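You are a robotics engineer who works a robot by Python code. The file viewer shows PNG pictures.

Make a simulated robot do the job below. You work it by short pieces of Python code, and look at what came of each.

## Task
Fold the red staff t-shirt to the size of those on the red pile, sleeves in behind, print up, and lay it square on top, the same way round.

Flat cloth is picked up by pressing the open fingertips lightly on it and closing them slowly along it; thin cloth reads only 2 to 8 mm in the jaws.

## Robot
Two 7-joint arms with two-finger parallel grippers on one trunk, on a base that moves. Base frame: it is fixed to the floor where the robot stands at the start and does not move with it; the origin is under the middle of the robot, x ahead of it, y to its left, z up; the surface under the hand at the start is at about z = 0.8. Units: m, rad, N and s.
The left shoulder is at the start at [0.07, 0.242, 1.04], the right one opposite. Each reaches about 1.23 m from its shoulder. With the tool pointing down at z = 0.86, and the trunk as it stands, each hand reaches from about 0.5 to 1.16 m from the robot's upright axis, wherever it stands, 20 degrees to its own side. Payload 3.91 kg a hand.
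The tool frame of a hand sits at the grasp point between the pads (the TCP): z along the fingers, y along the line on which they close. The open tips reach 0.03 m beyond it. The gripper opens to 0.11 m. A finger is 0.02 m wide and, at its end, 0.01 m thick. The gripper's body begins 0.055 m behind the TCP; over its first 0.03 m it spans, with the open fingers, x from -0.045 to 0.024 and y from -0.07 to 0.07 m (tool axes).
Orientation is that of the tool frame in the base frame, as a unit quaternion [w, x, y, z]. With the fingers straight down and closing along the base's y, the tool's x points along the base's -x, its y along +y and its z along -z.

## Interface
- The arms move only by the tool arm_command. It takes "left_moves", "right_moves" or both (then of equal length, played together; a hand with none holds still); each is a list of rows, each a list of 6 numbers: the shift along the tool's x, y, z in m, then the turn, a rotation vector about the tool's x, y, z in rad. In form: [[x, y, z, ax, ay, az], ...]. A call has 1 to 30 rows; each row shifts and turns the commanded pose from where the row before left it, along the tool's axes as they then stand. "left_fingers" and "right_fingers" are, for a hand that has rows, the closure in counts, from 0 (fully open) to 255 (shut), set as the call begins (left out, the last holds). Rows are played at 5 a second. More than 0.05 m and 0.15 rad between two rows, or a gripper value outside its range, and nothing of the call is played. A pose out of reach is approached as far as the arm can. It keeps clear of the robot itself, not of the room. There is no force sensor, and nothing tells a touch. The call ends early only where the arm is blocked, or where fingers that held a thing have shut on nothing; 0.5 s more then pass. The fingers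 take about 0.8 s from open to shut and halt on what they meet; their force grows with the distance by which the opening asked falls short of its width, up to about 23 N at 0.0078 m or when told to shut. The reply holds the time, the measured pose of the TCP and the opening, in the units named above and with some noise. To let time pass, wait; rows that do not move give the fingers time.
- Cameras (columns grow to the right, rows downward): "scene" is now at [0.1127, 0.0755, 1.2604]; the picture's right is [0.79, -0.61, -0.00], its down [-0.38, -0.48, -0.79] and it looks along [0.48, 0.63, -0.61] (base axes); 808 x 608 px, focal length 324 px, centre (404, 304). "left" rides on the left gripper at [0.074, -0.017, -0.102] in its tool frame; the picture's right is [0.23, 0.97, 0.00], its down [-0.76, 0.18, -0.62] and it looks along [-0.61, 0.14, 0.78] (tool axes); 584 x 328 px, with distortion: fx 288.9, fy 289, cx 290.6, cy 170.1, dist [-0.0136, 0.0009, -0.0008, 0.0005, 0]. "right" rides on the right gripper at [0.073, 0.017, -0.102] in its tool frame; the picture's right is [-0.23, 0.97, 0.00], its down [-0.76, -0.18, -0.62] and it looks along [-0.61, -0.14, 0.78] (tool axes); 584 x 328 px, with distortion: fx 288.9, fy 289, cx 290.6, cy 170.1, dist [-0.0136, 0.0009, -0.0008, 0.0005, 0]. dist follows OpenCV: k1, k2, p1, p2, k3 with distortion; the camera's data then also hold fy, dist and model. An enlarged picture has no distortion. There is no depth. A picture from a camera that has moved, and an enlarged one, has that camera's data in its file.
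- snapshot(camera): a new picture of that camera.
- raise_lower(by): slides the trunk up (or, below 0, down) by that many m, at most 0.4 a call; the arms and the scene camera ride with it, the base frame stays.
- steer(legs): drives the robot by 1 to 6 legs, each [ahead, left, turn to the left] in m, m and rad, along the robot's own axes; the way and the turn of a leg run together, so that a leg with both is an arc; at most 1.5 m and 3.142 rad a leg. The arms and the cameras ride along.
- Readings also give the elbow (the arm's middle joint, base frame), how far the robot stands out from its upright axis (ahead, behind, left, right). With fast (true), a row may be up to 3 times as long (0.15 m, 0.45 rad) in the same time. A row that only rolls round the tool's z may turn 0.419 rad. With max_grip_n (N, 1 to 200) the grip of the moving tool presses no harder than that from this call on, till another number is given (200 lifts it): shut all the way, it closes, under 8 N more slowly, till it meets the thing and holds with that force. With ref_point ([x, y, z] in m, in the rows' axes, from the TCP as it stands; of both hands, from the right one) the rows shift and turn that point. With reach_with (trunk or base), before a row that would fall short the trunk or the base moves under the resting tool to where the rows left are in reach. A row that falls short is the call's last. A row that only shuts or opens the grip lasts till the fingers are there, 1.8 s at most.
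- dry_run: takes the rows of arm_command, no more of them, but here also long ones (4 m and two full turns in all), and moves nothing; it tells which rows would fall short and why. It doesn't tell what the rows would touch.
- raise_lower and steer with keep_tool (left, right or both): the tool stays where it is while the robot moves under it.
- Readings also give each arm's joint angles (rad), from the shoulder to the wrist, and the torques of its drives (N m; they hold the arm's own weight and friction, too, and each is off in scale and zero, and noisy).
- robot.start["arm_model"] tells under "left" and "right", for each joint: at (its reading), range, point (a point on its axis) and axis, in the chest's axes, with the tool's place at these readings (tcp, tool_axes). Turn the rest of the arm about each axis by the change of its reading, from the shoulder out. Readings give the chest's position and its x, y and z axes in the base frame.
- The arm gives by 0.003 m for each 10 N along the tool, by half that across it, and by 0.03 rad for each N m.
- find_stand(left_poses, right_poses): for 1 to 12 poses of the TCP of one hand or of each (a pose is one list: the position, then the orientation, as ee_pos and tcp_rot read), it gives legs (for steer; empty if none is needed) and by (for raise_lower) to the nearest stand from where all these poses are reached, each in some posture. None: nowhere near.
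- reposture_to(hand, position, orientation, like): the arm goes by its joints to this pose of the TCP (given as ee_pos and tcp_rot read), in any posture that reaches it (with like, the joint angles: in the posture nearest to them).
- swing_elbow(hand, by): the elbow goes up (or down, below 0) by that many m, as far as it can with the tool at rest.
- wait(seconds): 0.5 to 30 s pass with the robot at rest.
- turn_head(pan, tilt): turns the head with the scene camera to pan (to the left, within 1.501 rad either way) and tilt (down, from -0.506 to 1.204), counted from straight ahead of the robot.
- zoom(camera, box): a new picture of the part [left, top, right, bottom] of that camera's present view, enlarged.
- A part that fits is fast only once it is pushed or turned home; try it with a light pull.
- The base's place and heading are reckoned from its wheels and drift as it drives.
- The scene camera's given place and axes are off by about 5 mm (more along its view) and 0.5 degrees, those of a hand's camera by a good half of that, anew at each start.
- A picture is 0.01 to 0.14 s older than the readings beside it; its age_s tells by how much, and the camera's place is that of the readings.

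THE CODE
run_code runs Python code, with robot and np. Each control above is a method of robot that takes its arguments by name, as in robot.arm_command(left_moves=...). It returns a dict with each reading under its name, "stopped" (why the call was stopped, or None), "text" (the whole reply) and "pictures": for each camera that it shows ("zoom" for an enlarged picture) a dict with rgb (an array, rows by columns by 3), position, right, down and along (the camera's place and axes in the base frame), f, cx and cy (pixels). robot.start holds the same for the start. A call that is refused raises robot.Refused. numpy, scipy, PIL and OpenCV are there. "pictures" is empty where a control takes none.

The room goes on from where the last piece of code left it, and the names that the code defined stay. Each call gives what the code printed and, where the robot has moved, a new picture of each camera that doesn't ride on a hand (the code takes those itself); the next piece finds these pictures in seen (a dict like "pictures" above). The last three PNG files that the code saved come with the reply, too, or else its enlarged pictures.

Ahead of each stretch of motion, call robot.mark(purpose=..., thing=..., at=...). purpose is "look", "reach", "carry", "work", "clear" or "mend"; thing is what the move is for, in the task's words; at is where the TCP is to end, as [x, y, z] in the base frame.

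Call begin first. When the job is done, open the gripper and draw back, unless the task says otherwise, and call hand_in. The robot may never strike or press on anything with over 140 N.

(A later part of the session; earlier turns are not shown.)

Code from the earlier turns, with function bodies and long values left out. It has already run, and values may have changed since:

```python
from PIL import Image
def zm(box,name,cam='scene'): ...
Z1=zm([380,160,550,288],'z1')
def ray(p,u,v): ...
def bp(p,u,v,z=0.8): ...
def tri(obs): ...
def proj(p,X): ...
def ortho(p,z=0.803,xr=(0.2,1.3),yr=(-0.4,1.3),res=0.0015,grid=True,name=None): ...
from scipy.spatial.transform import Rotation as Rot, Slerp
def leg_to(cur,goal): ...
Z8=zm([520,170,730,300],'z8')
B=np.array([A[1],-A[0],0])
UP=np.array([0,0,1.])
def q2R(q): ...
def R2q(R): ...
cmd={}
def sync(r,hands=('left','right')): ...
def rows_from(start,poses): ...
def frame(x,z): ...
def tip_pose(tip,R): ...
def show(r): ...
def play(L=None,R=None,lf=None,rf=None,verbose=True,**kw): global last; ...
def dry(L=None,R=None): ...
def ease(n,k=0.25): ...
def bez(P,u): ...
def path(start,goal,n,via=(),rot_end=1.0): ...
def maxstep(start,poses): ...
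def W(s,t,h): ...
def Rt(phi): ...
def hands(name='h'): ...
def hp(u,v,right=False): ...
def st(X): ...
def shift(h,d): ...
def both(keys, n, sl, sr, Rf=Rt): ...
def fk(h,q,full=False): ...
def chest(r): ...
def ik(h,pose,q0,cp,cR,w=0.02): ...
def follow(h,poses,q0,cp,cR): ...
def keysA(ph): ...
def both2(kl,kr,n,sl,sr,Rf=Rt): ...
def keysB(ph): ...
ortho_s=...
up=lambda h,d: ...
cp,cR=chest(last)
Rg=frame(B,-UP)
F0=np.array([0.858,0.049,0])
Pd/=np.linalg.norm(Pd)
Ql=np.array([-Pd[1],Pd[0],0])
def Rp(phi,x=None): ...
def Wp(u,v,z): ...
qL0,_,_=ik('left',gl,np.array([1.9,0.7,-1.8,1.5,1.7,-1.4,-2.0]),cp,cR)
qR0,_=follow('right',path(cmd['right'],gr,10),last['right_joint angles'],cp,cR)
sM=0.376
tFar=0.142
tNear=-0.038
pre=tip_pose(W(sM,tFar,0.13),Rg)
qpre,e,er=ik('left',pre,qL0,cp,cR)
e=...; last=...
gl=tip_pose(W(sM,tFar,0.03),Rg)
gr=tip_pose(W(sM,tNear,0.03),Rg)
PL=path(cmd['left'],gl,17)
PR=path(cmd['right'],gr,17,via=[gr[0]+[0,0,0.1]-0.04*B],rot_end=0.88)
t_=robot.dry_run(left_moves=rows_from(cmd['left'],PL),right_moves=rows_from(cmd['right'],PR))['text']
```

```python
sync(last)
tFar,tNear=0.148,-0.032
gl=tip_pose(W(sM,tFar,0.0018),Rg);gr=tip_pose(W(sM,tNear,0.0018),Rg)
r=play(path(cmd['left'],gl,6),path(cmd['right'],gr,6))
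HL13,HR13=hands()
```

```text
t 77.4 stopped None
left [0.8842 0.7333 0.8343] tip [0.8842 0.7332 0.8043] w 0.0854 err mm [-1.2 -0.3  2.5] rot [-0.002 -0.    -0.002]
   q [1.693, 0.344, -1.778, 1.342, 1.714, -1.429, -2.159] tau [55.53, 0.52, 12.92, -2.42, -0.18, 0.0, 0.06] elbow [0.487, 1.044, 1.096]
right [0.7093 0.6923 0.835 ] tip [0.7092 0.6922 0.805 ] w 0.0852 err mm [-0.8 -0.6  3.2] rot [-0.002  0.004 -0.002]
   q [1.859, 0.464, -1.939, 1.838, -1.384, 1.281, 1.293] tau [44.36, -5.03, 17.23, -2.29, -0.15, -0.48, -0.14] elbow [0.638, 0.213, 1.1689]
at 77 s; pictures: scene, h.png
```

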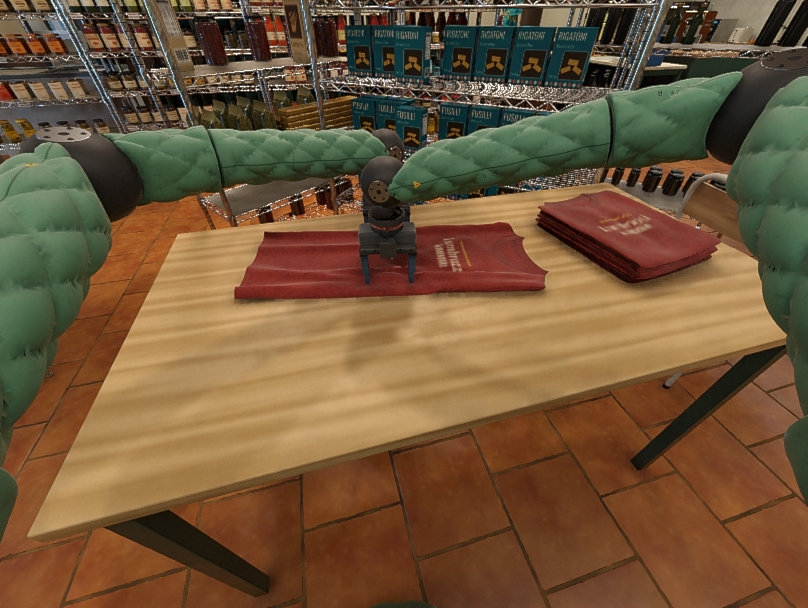

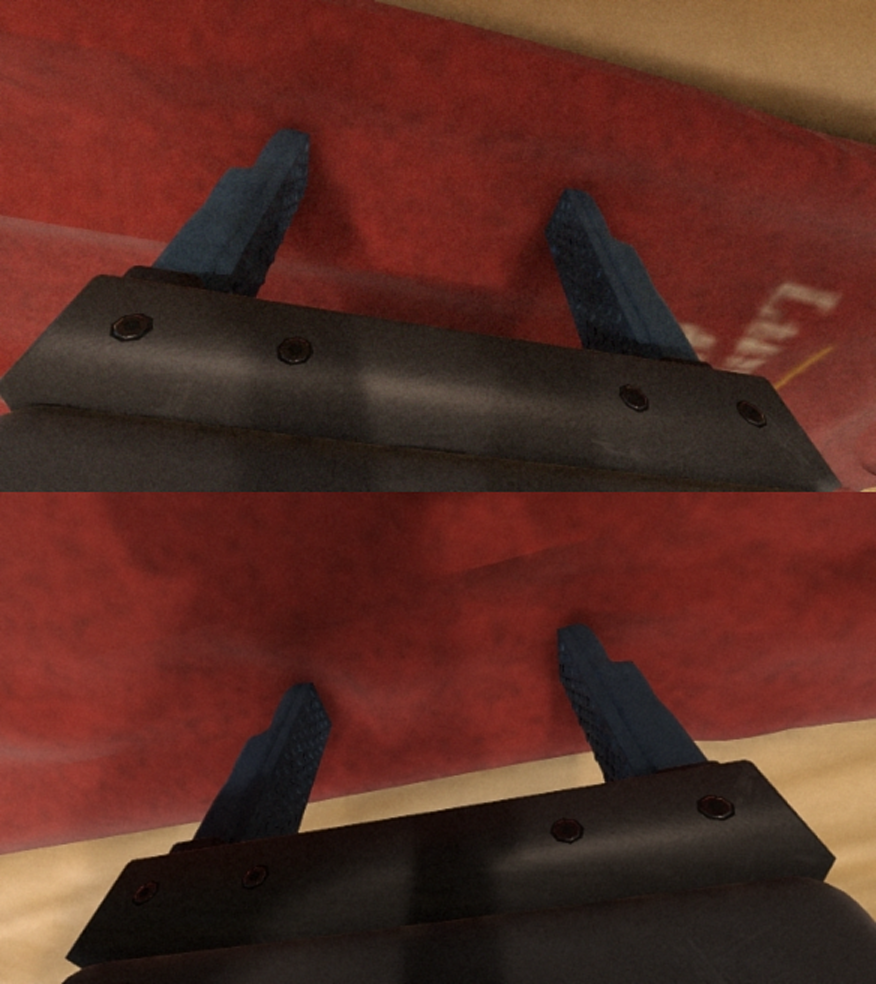

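```python
robot.mark(purpose='work',thing='red staff t-shirt (pinch the cross-fold line)',at=[float(v) for v in cmd['right'][0]])
for c in (82,106,130,154,178):
    r=play([shift('left',[0,0,-0.0005*(c==82)])],[cmd['right']],lf=c,rf=c,verbose=False)
show(r)
HL13,HR13=hands()
z=zm([330,220,450,310],'z')
```

```text
t 81.6 stopped None
left [0.8854 0.7335 0.8345] tip [0.8853 0.7336 0.8045] w 0.0329 err mm [-0.  -0.1  3.2] rot [0.002 0.002 0.009]
   q [1.693, 0.34, -1.777, 1.337, 1.714, -1.433, -2.154] tau [55.19, 0.57, 12.56, -2.02, 0.02, -0.08, 0.03] elbow [0.488, 1.043, 1.095]
right [0.7095 0.6926 0.8348] tip [0.7096 0.6926 0.8048] w 0.0336 err mm [-0.6 -0.3  3. ] rot [-0.002 -0.004 -0.004]
   q [1.861, 0.464, -1.939, 1.838, -1.389, 1.279, 1.299] tau [41.94, -5.55, 16.31, -0.24, 0.27, -0.56, -0.19] elbow [0.638, 0.213, 1.169]
at 82 s; pictures: scene, h.png, z.png
```

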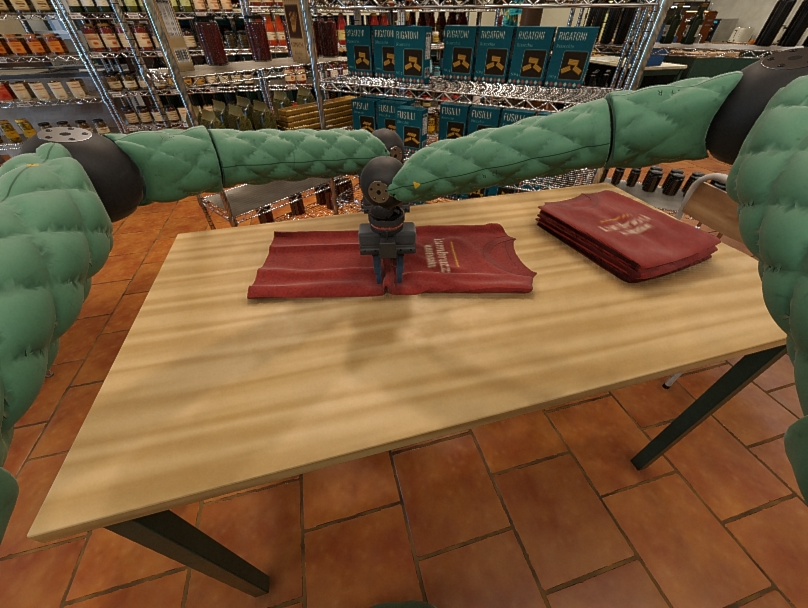

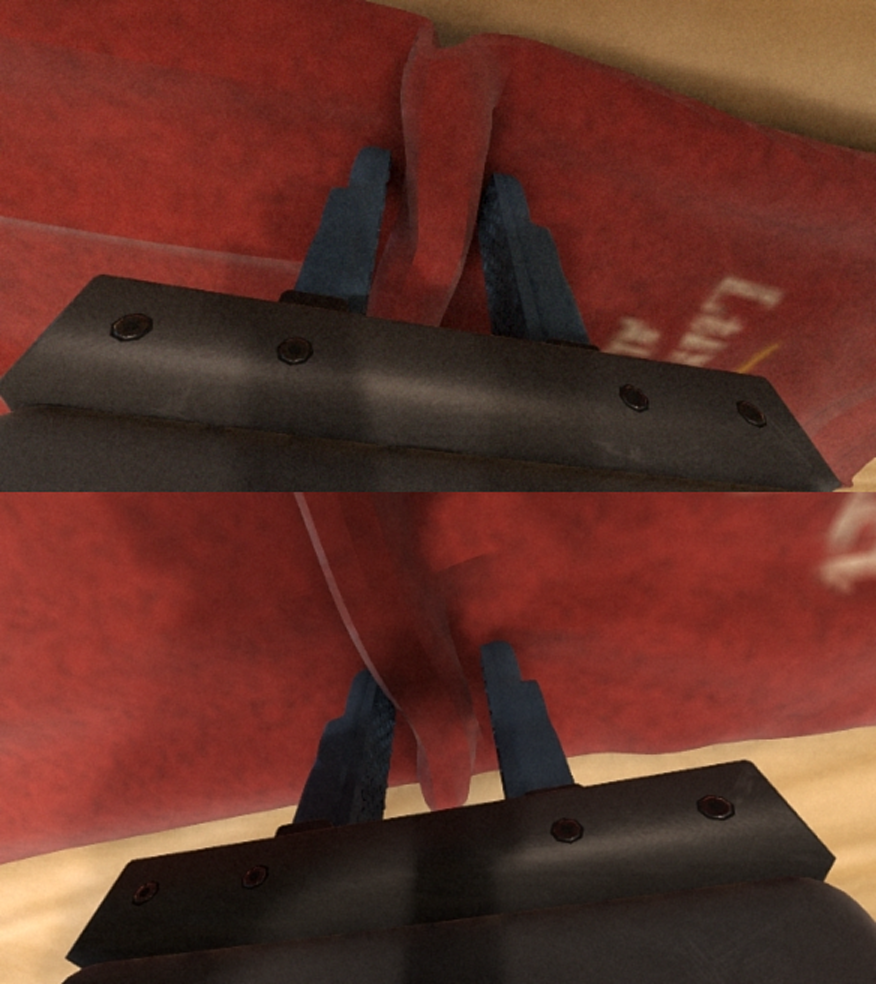

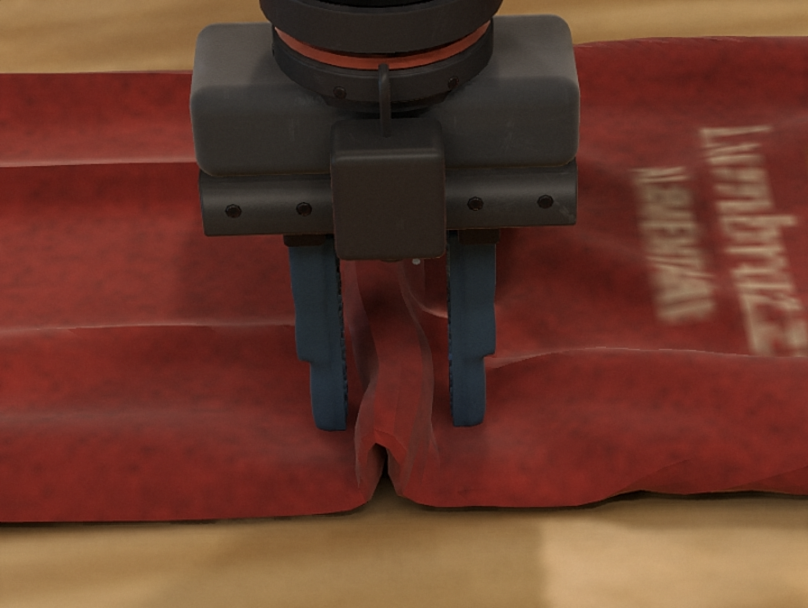

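```python
for c in (200,220,255):
    r=play([cmd['left']],[cmd['right']],lf=c,rf=c,verbose=False)
show(r)
HL13,HR13=hands()
z=zm([330,220,450,310],'z')
```

```text
t 84.2 stopped None
left [0.8855 0.7338 0.8344] tip [0.8855 0.7338 0.8044] w 0.0082 err mm [0.1 0.2 3.1] rot [-0.     0.     0.009]
   q [1.691, 0.342, -1.775, 1.335, 1.712, -1.433, -2.154] tau [53.06, -1.04, 11.76, -1.5, 0.14, 0.25, -0.01] elbow [0.488, 1.043, 1.094]
right [0.7098 0.6933 0.8353] tip [0.7099 0.6934 0.8053] w 0.0088 err mm [-0.3  0.4  3.5] rot [ 0.002 -0.004 -0.002]
   q [1.859, 0.464, -1.937, 1.838, -1.389, 1.278, 1.297] tau [43.23, -4.29, 16.72, -0.3, -0.06, -0.4, -0.2] elbow [0.638, 0.212, 1.168]
at 84 s; pictures: scene, h.png, z.png
```

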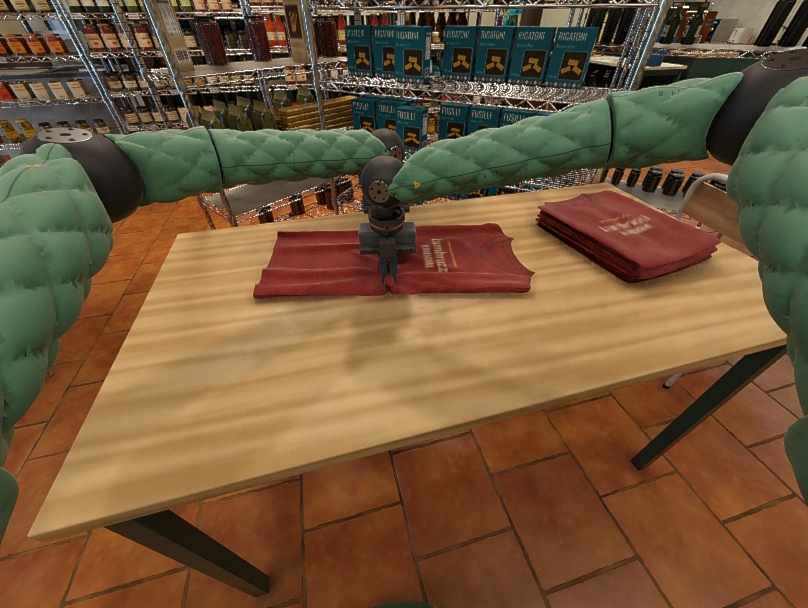

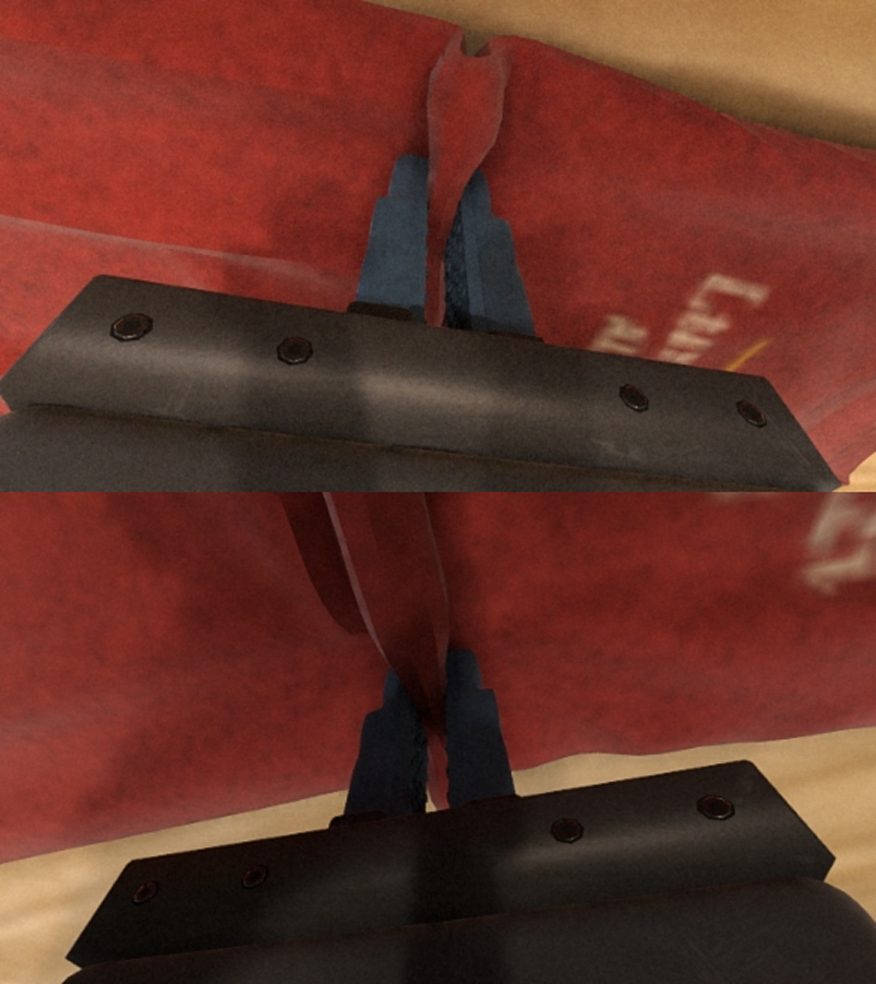

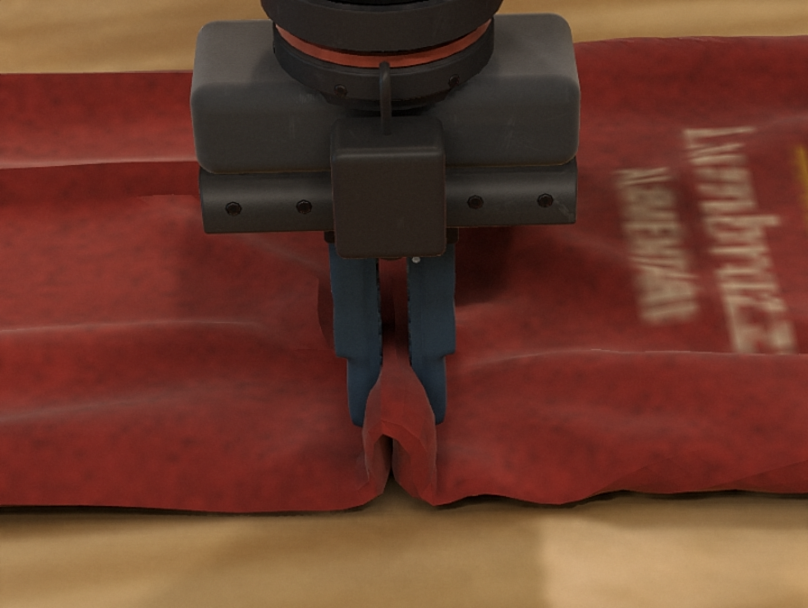

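```python
gl=tip_pose(W(sM-0.03,tFar+0.001,0.37),Rg);gr=tip_pose(W(sM-0.03,tNear-0.001,0.37),Rg)
PL=path(cmd['left'],gl,22,via=[cmd['left'][0]+[0,0,0.12]]);PR=path(cmd['right'],gr,22,via=[cmd['right'][0]+[0,0,0.12]])
t_=robot.dry_run(left_moves=rows_from(cmd['left'],PL),right_moves=rows_from(cmd['right'],PR))['text'];print(t_)
if 'every row' in t_:
    robot.mark(purpose='carry',thing='red staff t-shirt (lift by the middle, to the red pile)',at=[float(v) for v in gr[0]])
    r=play(PL,PR)
    HL14,HR14=hands()
    z=zm([250,40,560,300],'z')
```

```text
every row is in reach
t 89.9 stopped None
left [0.8934 0.7028 1.1999] tip [0.8933 0.7028 1.1699] w 0.0076 err mm [ 0.2 -1.8 -0.1] rot [-0.     0.002  0.009]
   q [2.004, 0.202, -1.614, 1.04, 1.913, -1.813, -2.258] tau [59.24, 2.4, 13.04, -4.78, 0.05, -0.09, 0.06] elbow [0.474, 0.964, 1.265]
right [0.7153 0.6625 1.2001] tip [0.7153 0.6626 1.1701] w 0.0083 err mm [-0.6 -0.9  0.1] rot [ 0.004 -0.002 -0.002]
   q [2.19, 0.494, -1.721, 1.641, -1.03, 1.677, 1.133] tau [44.99, -6.92, 19.83, -6.7, 0.16, -0.33, -0.23] elbow [0.565, 0.183, 1.323]
at 91 s; pictures: scene, h.png, z.png
```

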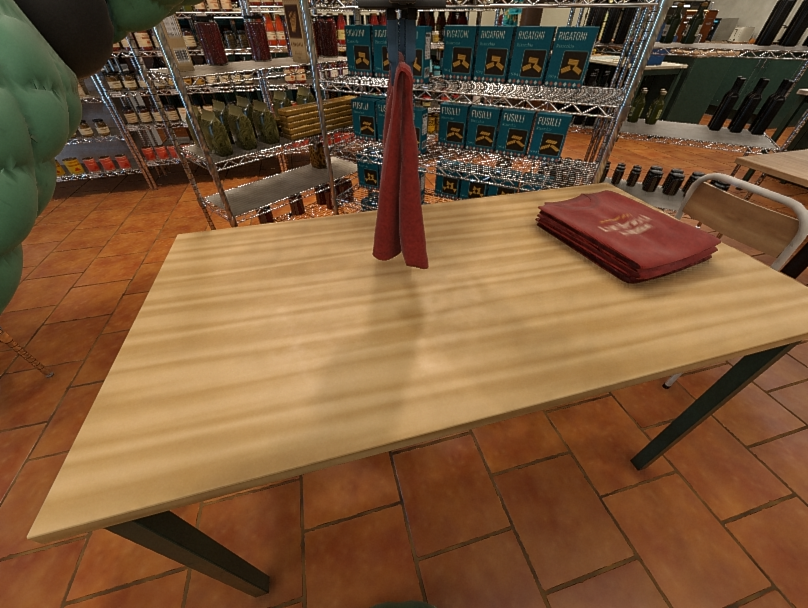

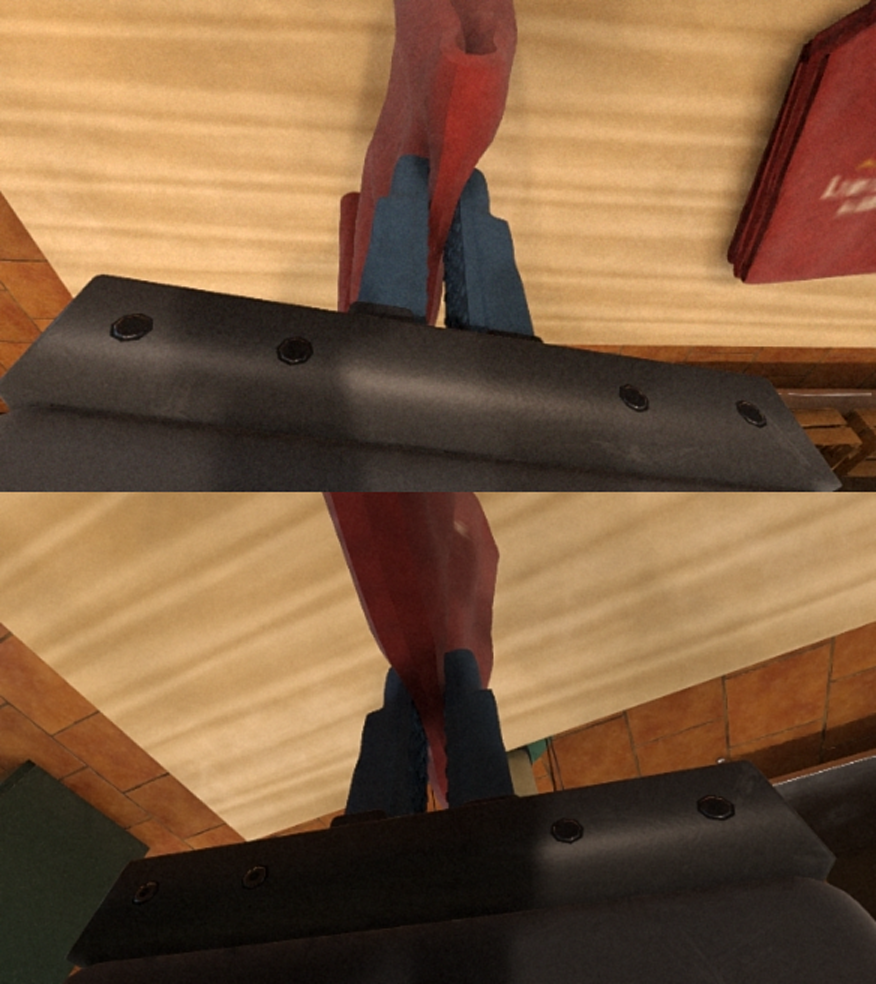

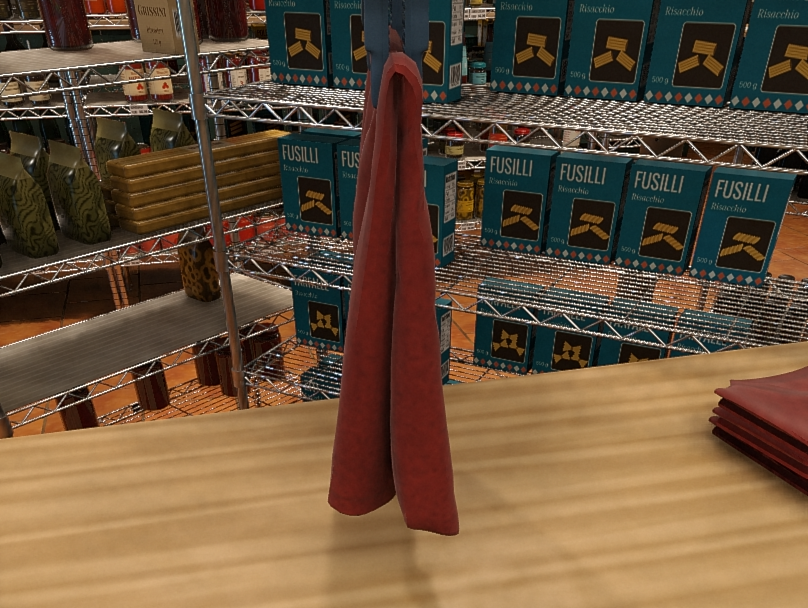

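```python
stn=(0.26,-0.10,0.42)
bx,by,bh=last['robot x, y, heading']
ang=np.arctan2(Ql[1],Ql[0])-np.arctan2(B[1],B[0])-(stn[2]-bh)
m0=(cmd['left'][0]+cmd['right'][0])/2; half=(cmd['left'][0]-cmd['right'][0])/2
m1=np.array([bx+0.87*np.cos(bh)+0.06*np.sin(bh),by+0.87*np.sin(bh)-0.06*np.cos(bh),1.228+0.03])
PL=[];PR=[]
for e in np.clip(ease(24,0.3),0,1):
    Rz=Rot.from_rotvec([0,0,ang*e]);m=m0+(m1-m0)*e
    PL.append((m+Rz.apply(half),Rz*Rg));PR.append((m-Rz.apply(half),Rz*Rg))
print(ang,maxstep(cmd['left'],PL))
t_=robot.dry_run(left_moves=rows_from(cmd['left'],PL),right_moves=rows_from(cmd['right'],PR))['text'];print(t_)
if 'every row' in t_:
    robot.mark(purpose='carry',thing='red staff t-shirt (to the red pile)',at=[float(v) for v in Wp(0.345,-0.09,1.24)])
    r=play(PL,PR)
    z=zm([280,20,560,280],'z')
```

```text
1.7341536403645552 (np.float64(0.0071), np.float64(0.092))
every row is in reach
t 95.9 stopped None
left [0.8291 0.7506 1.2583] tip [0.829  0.7507 1.2283] w 0.0073 err mm [ 0.2 -2.3  0.3] rot [0.002 0.003 0.003]
   q [2.183, 0.319, -1.78, 1.19, 2.105, -1.777, -0.532] tau [54.4, -0.14, 12.61, -8.24, 0.01, 0.0, 0.05] elbow [0.408, 1.013, 1.336]
right [0.8976 0.5835 1.2583] tip [0.8976 0.5835 1.2283] w 0.0079 err mm [-0.7 -1.2  0.3] rot [ 0.002 -0.001  0.   ]
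   q [2.145, 0.449, -1.745, 1.169, -1.131, 1.834, -1.005] tau [49.8, -8.89, 17.79, -5.28, 0.01, -0.32, -0.12] elbow [0.581, 0.21, 1.308]
at 96 s; pictures: scene, z.png
```

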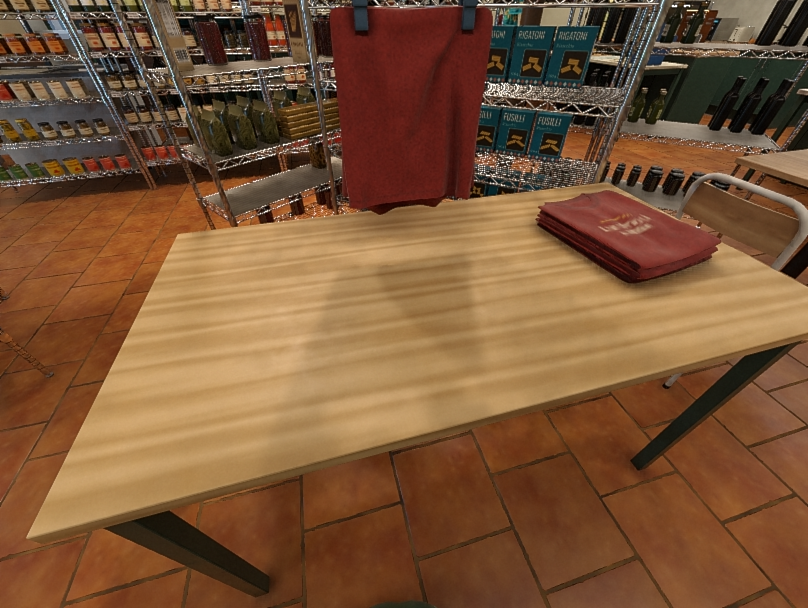

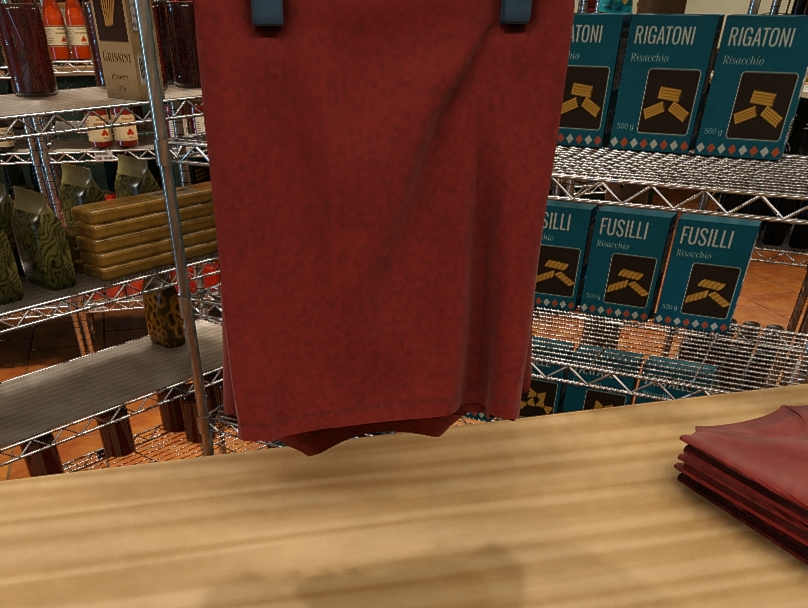

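```python
def onplane(p,u,v,P0,n):
    o,d=ray(p,u,v);return o+d*((P0-o)@n)/(d@n)
mid=(cmd['left'][0]+cmd['right'][0])/2;e=cmd['left'][0]-cmd['right'][0];e/=np.linalg.norm(e);nrm=np.array([e[1],-e[0],0])
for nme,u,v,off in [('hemL',240,440,-0.02),('hemR',518,419,-0.02),('c1',309,456,0.02),('c2',440,436,0.02),('shL',224,415,0.02),('topL',195,10,0),('topR',573,10,0),('tipL',267,25,-0.01),('tipR',515,24,-0.01)]:
    X=onplane(z,u,v,mid+off*nrm,nrm);print(nme,round((X-mid)@e,3),round(X[2],3))
leg=leg_to(last['robot x, y, heading'],stn);print(leg)
last=robot.steer(legs=[leg]);sync(last);show(last);print(last['robot x, y, heading'],last['chest position'])
HL15,HR15=hands()
Z15=zm([300,140,560,360],'z')
```

```text
hemL 0.144 0.933
hemR -0.135 0.927
c1 0.074 0.89
c2 -0.067 0.897
shL 0.155 0.942
topL 0.139 1.24
topR -0.142 1.239
tipL 0.091 1.232
tipR -0.093 1.231
[0.04432515358047376, -0.6850335364197342, 0.19699999999999998]
t 101.7 stopped None
left [1.0337 0.2667 1.2579] tip [1.0336 0.2667 1.2279] w 0.0073 err mm [0. 0. 0.] rot [0. 0. 0.]
   q [2.183, 0.319, -1.78, 1.19, 2.105, -1.777, -0.532] tau [55.24, 0.77, 12.78, -7.57, 0.04, -0.07, 0.15] elbow [0.567, 0.44, 1.336]
right [1.1348 0.1166 1.2574] tip [1.1347 0.1166 1.2274] w 0.0078 err mm [0. 0. 0.] rot [0. 0. 0.]
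   q [2.145, 0.449, -1.745, 1.169, -1.131, 1.836, -1.005] tau [51.97, -7.51, 18.51, -4.54, 0.23, -0.4, -0.24] elbow [0.899, -0.313, 1.308]
[0.2687, -0.1113, 0.423] [0.2754, -0.1087, 1.0395]
at 103 s; pictures: scene, h.png, z.png
```

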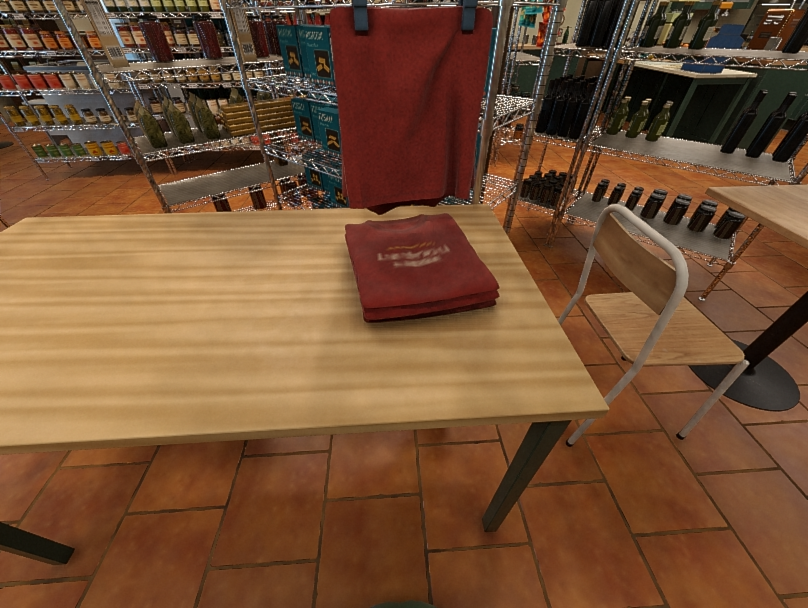

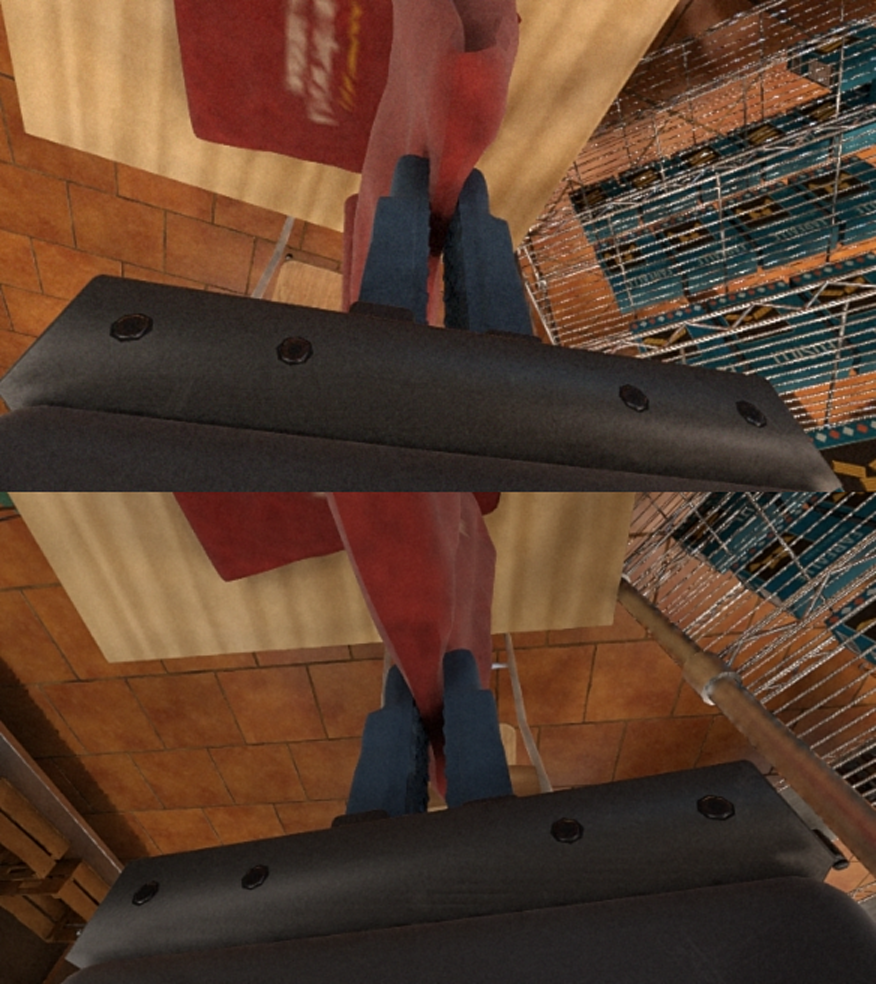

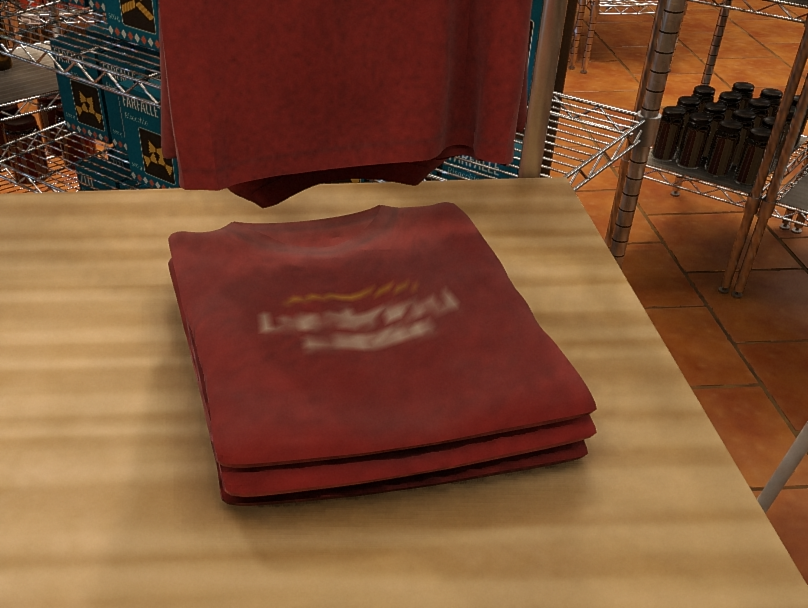

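```python
def uv(X): X=np.array(X);return np.array([(X-F0)@Pd,(X-F0)@Ql,X[2]]).round(4)
for n,(u,v,zz) in dict(nl=(220,462,0.852),nr=(596,406,0.851),fl=(171,234,0.852),fr=(450,203,0.853),cl=(233,222,0.84),cr=(381,205,0.84),nlb=(225,502,0.805),nrb=(587,452,0.81)).items(): print(n,uv(bp(Z15,u,v,zz)))
for obs in ([(Z15,596,406),(HR15,*hp(225,581,1))],[(Z15,596,406),(HL15,*hp(196,137))],[(HR15,*hp(225,581,1)),(HL15,*hp(196,137))]):
    X,e=tri(obs);print(uv(X),np.round(e,4))
print(uv(bp(HR15,*hp(225,581,1),0.851)),uv(bp(HL15,*hp(196,137),0.851)))
print('hands',uv(cmd['left'][0]),uv(cmd['right'][0]))
ortho_s(Z15,z=0.852,sr=(-0.2,0.2),tr=(-0.08,0.42),res=0.0006,O=F0,a=Ql,b=Pd);
for n,obs in dict(y1=[(Z15,285,303),(Z1,265,268),(Z8,306,259)],L=[(Z15,262,331),(Z1,245,298),(Z8,320,293)]).items():
    X,e=tri(obs);print(n,uv(X),np.round(e,4))
```

```text
nl [0.0083 0.1457 0.852 ]
nr [ 0.0114 -0.1245  0.851 ]
fl [0.3286 0.1523 0.852 ]
fr [ 0.3315 -0.118   0.853 ]
cl [0.3628 0.0911 0.84  ]
cr [ 0.3669 -0.0584  0.84  ]
nlb [0.0177 0.1449 0.805 ]
nrb [ 0.0078 -0.1243  0.81  ]
[ 0.0121 -0.1242  0.8503] [0.0007 0.0007]
[ 0.0102 -0.1229  0.8517] [0.0009 0.0009]
[ 0.0088 -0.1248  0.8457] [0.001 0.001]
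[ 0.0128 -0.1235  0.851 ] [ 0.0102 -0.1223  0.851 ]
hands [0.267  0.0836 1.2579] [ 0.2678 -0.0974  1.2574]
y1 [0.1731 0.0671 0.8617] [0.0053 0.007  0.0023]
L [0.1396 0.0914 0.8606] [0.005  0.0064 0.0019]
at 103 s; pictures: o.png
```

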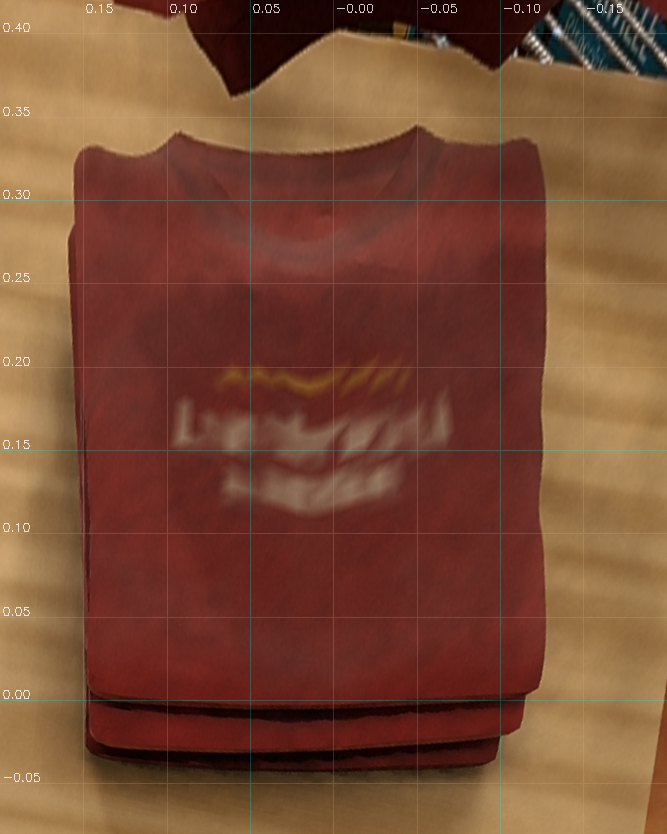

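```python
F0=F0+0.007*Pd+0.0115*Ql; a_=np.arctan2(Pd[1],Pd[0])+0.015
Pd=np.array([np.cos(a_),np.sin(a_),0]);Ql=np.array([-Pd[1],Pd[0],0])
from scipy.interpolate import PchipInterpolator as PC
tipL=cmd['left'][0]+cmd['left'][1].apply([0,0,0.03]);tipR=cmd['right'][0]+cmd['right'][1].apply([0,0,0.03])
m=uv((tipL+tipR)/2);hw=np.linalg.norm(tipL-tipR)/2;print(m,hw,uv(tipL),uv(tipR))
def lay(keys,n,blend=False):
    K=np.array(keys,float);d=np.r_[0,np.cumsum(np.linalg.norm(np.diff(K,axis=0)*[1,1,1,0.12],axis=1))];Q=PC(d/d[-1],K)(np.clip(ease(n),0,1))
    return [tip_pose(Wp(u,v+hw,z),Rp(f)) for u,v,z,f in Q],[tip_pose(Wp(u,v-hw,z),Rp(f)) for u,v,z,f in Q]
v0=-0.002
k1=[(m[0],m[1],m[2],0),(0.32,v0-0.003,1.225,0),(0.36,v0,1.198,0),(0.356,v0,1.165,0.02),(0.30,v0,1.108,0.12),(0.25,v0,1.062,0.23)]
k2=[(0.25,v0,1.062,0.23),(0.20,v0,1.016,0.35),(0.10,v0,0.926,0.62),(0.055,v0,0.892,0.75),(0.034,v0,0.88,0.8)]
PL,PR=lay(k1,22);PL2,PR2=lay(k2,18)
print(maxstep(cmd['left'],PL))
print(robot.dry_run(left_moves=rows_from(cmd['left'],PL[1::2]+PL2),right_moves=rows_from(cmd['right'],PR[1::2]+PR2))['text'])
```

```text
[ 0.26   -0.0222  1.2277] 0.0904991170419966 [0.2609 0.0683 1.2279] [ 0.2591 -0.1127  1.2274]
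(np.float64(0.0186), np.float64(0.024))
every row is in reach
at 106 s; pictures: scene
```

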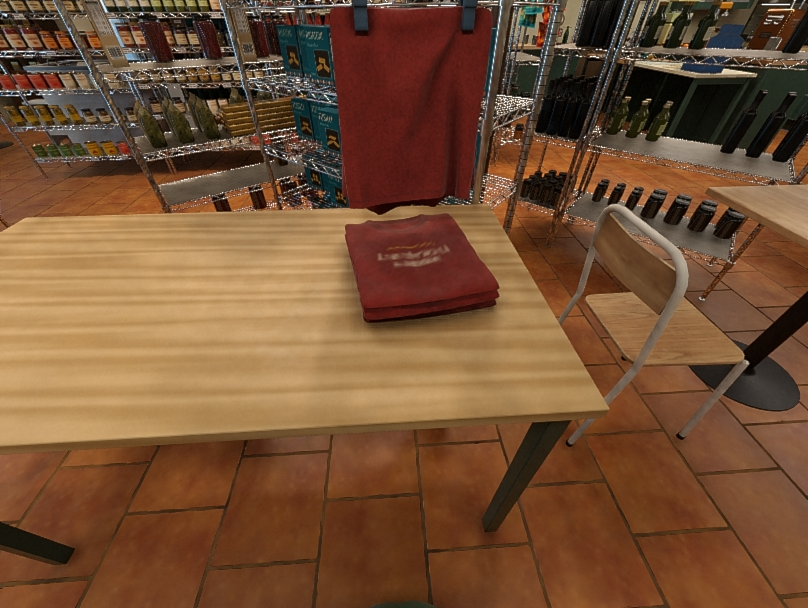

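```python
PL,PR=lay(k1,26)
robot.mark(purpose='carry',thing='red staff t-shirt (lay it square on the red pile)',at=[float(v) for v in PR2[-1][0]])
r=play(PL,PR)
HL16,HR16=hands()
Z16=zm([300,120,560,340],'z')
```

```text
t 111.8 stopped None
left [1.0071 0.2741 1.0912] tip [1.0128 0.278  1.062 ] w 0.0072 err mm [-0.4  0.8 -0. ] rot [-0.001 -0.003  0.   ]
   q [2.128, 0.468, -1.887, 1.604, 1.833, -1.431, -0.326] tau [51.74, -2.22, 15.0, -7.9, -0.23, 0.04, 0.09] elbow [0.532, 0.508, 1.294]
right [1.1105 0.1245 1.0909] tip [1.1162 0.1284 1.0617] w 0.0078 err mm [ 0.3  0.3 -0.3] rot [ 0.002 -0.003  0.004]
   q [2.042, 0.604, -1.792, 1.573, -1.356, 1.45, -0.813] tau [47.44, -8.68, 20.64, -4.67, 0.02, -0.59, -0.22] elbow [0.923, -0.385, 1.244]
at 112 s; pictures: scene, h.png, z.png
```

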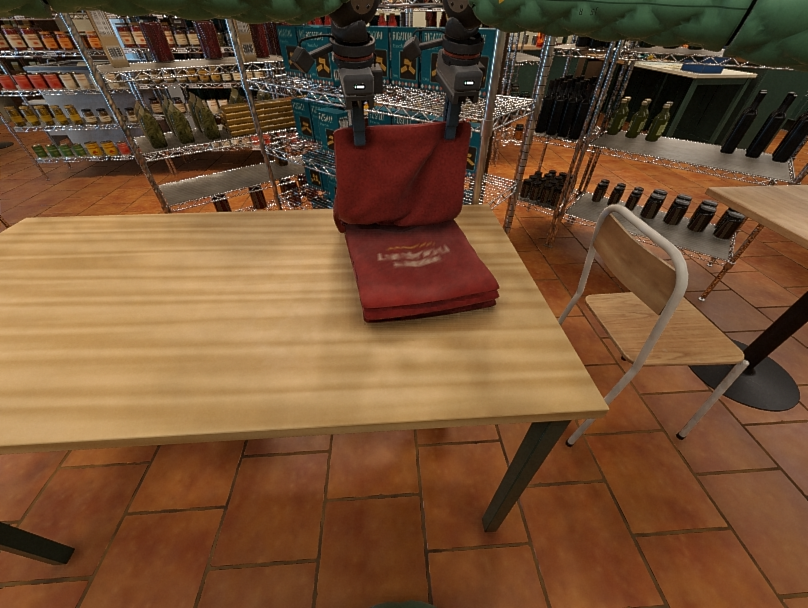

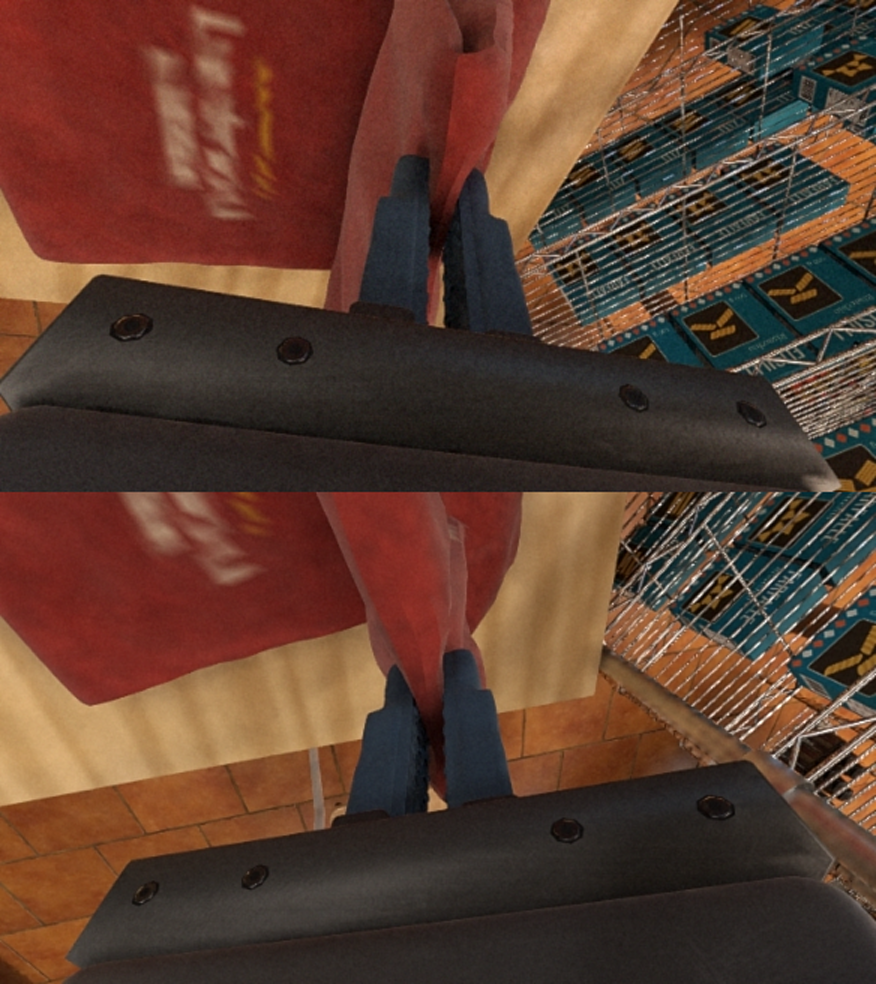

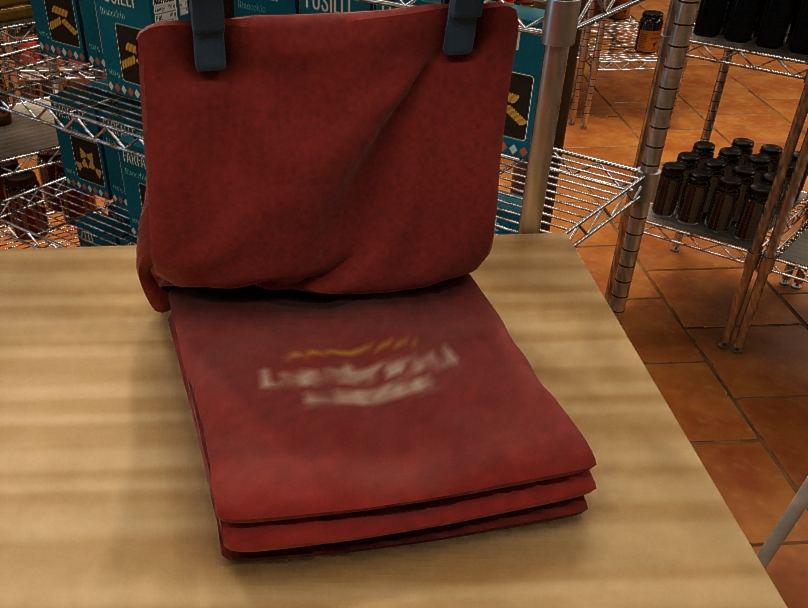

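```python
PL2,PR2=lay(k2,22)
r=play(PL2,PR2)
HL17,HR17=hands()
Z17=zm([300,160,560,380],'z')
```

```text
t 116.8 stopped None
left [0.8175 0.1422 0.9003] tip [0.8351 0.1545 0.8794] w 0.0072 err mm [-0.  -0.2 -0.6] rot [0.004 0.005 0.001]
   q [2.122, 0.368, -2.093, 2.34, 1.031, -1.436, 0.653] tau [42.64, 0.0, 11.47, -3.56, -0.35, -0.5, 0.0] elbow [0.569, 0.473, 1.295]
right [ 0.9202 -0.0062  0.9   ] tip [0.938  0.006  0.8792] w 0.0076 err mm [ 0.   0.4 -0.9] rot [ 0.002 -0.002 -0.001]
   q [1.911, 0.981, -1.955, 2.436, -2.353, 1.19, -0.082] tau [33.06, -10.35, 18.65, 1.0, -0.61, -0.44, -0.08] elbow [0.892, -0.567, 1.137]
at 118 s; pictures: scene, h.png, z.png
```

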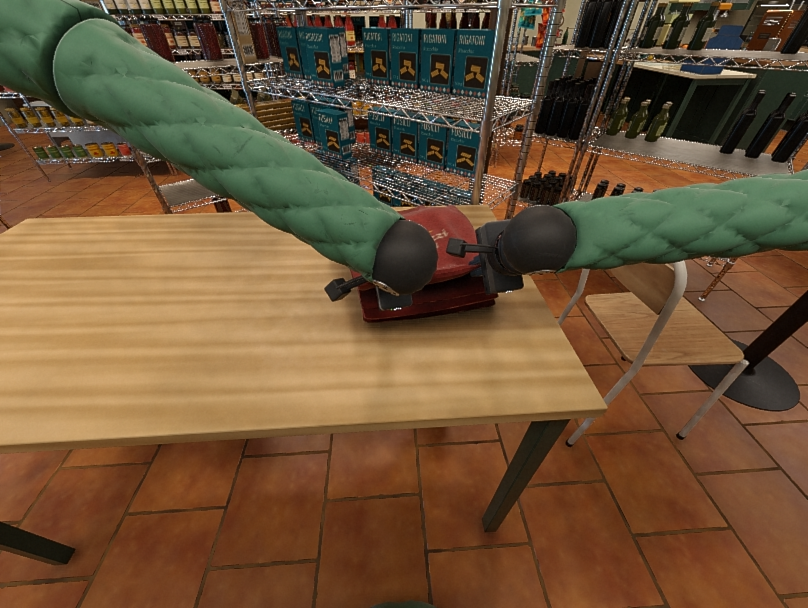

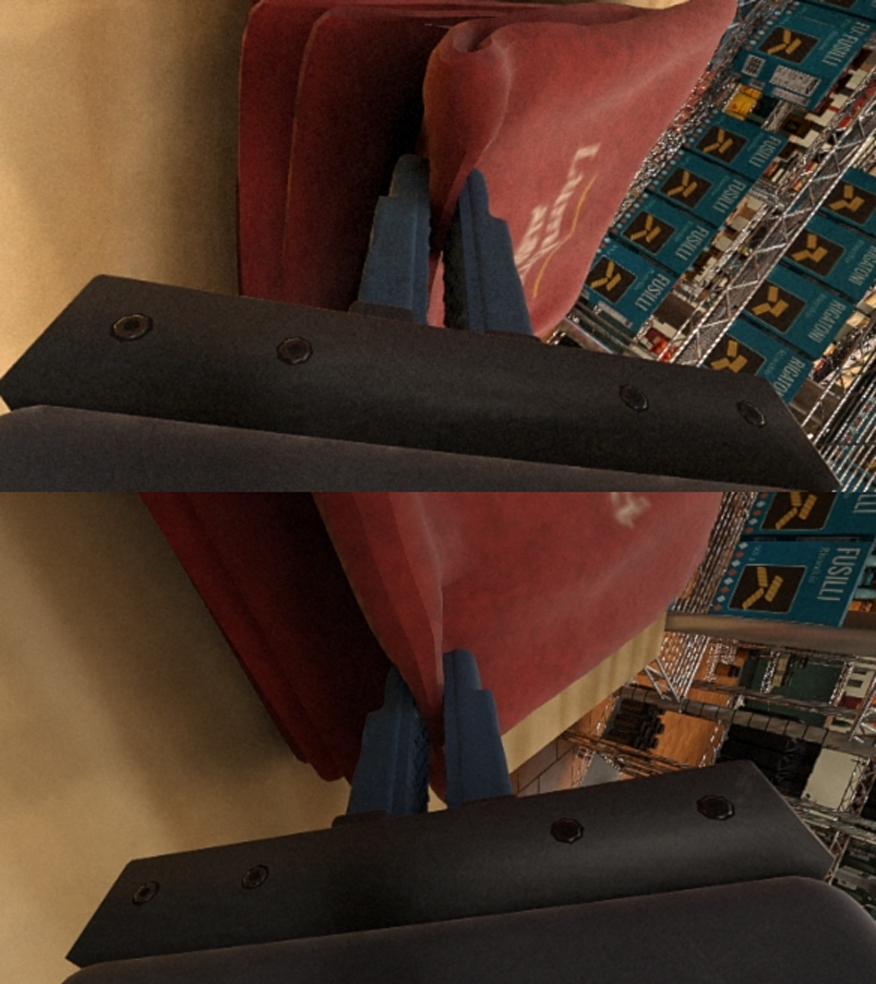

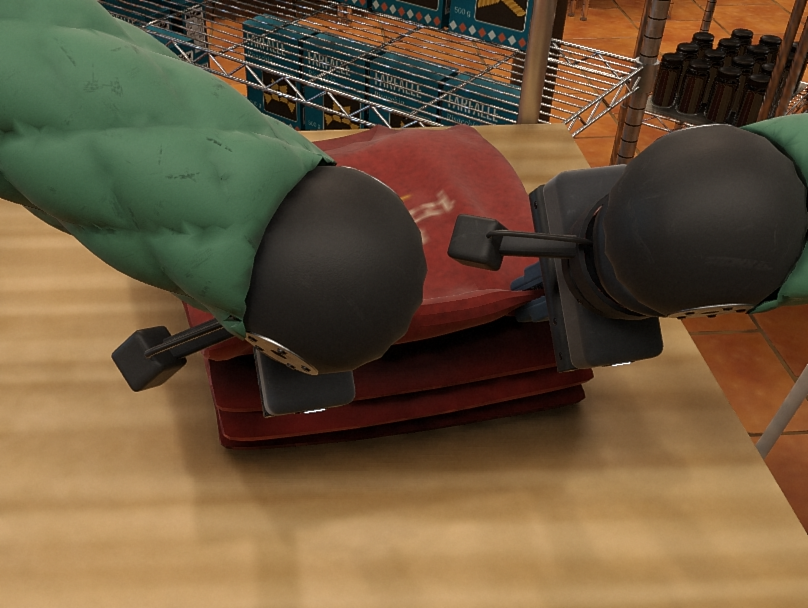

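```python
ZL=zm([250,0,520,240],'zl',cam='left')
ZR=zm([330,0,520,170],'zr',cam='right')
print(uv(HL17['position']),uv(HR17['position']))
for zz in (0.875,0.885,0.895):
    print(zz,'ctip',uv(bp(Z17,379,125,zz)),'shoulder',uv(bp(Z17,462,125,zz)),'L',uv(bp(HL17,*hp(597,146),zz)),'i',uv(bp(Z17,451,200,zz)),'i2',uv(bp(HR17,*hp(632,518,1),zz)))
X,e=tri([(Z17,208,354),(HL17,*hp(443,37))]);print('fold corner',uv(X),e)
print('pile corner',uv(bp(HL17,*hp(322,14),0.852)),uv(bp(Z17,216,405,0.852)))
```

```text
[-0.0735  0.162   0.9588] [-0.049  -0.0182  0.9827]
0.875 ctip [ 0.3438 -0.0695  0.875 ] shoulder [ 0.3254 -0.1474  0.875 ] L [0.18   0.0781 0.875 ] i [ 0.1905 -0.0905  0.875 ] i2 [ 0.188 -0.086  0.875]
0.885 ctip [ 0.323  -0.0634  0.885 ] shoulder [ 0.3051 -0.1393  0.885 ] L [0.1497 0.0881 0.885 ] i [ 0.1738 -0.0839  0.885 ] i2 [ 0.166  -0.0797  0.885 ]
0.895 ctip [ 0.3023 -0.0574  0.895 ] shoulder [ 0.2848 -0.1312  0.895 ] L [0.1195 0.0981 0.895 ] i [ 0.1571 -0.0773  0.895 ] i2 [ 0.144  -0.0734  0.895 ]
fold corner [0.0245 0.1364 0.8774] [np.float64(0.002468391783314269), np.float64(0.0024683917833142523)]
pile corner [0.0011 0.1351 0.852 ] [0.005  0.1356 0.852 ]
at 123 s; pictures: zl.png, zr.png
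```

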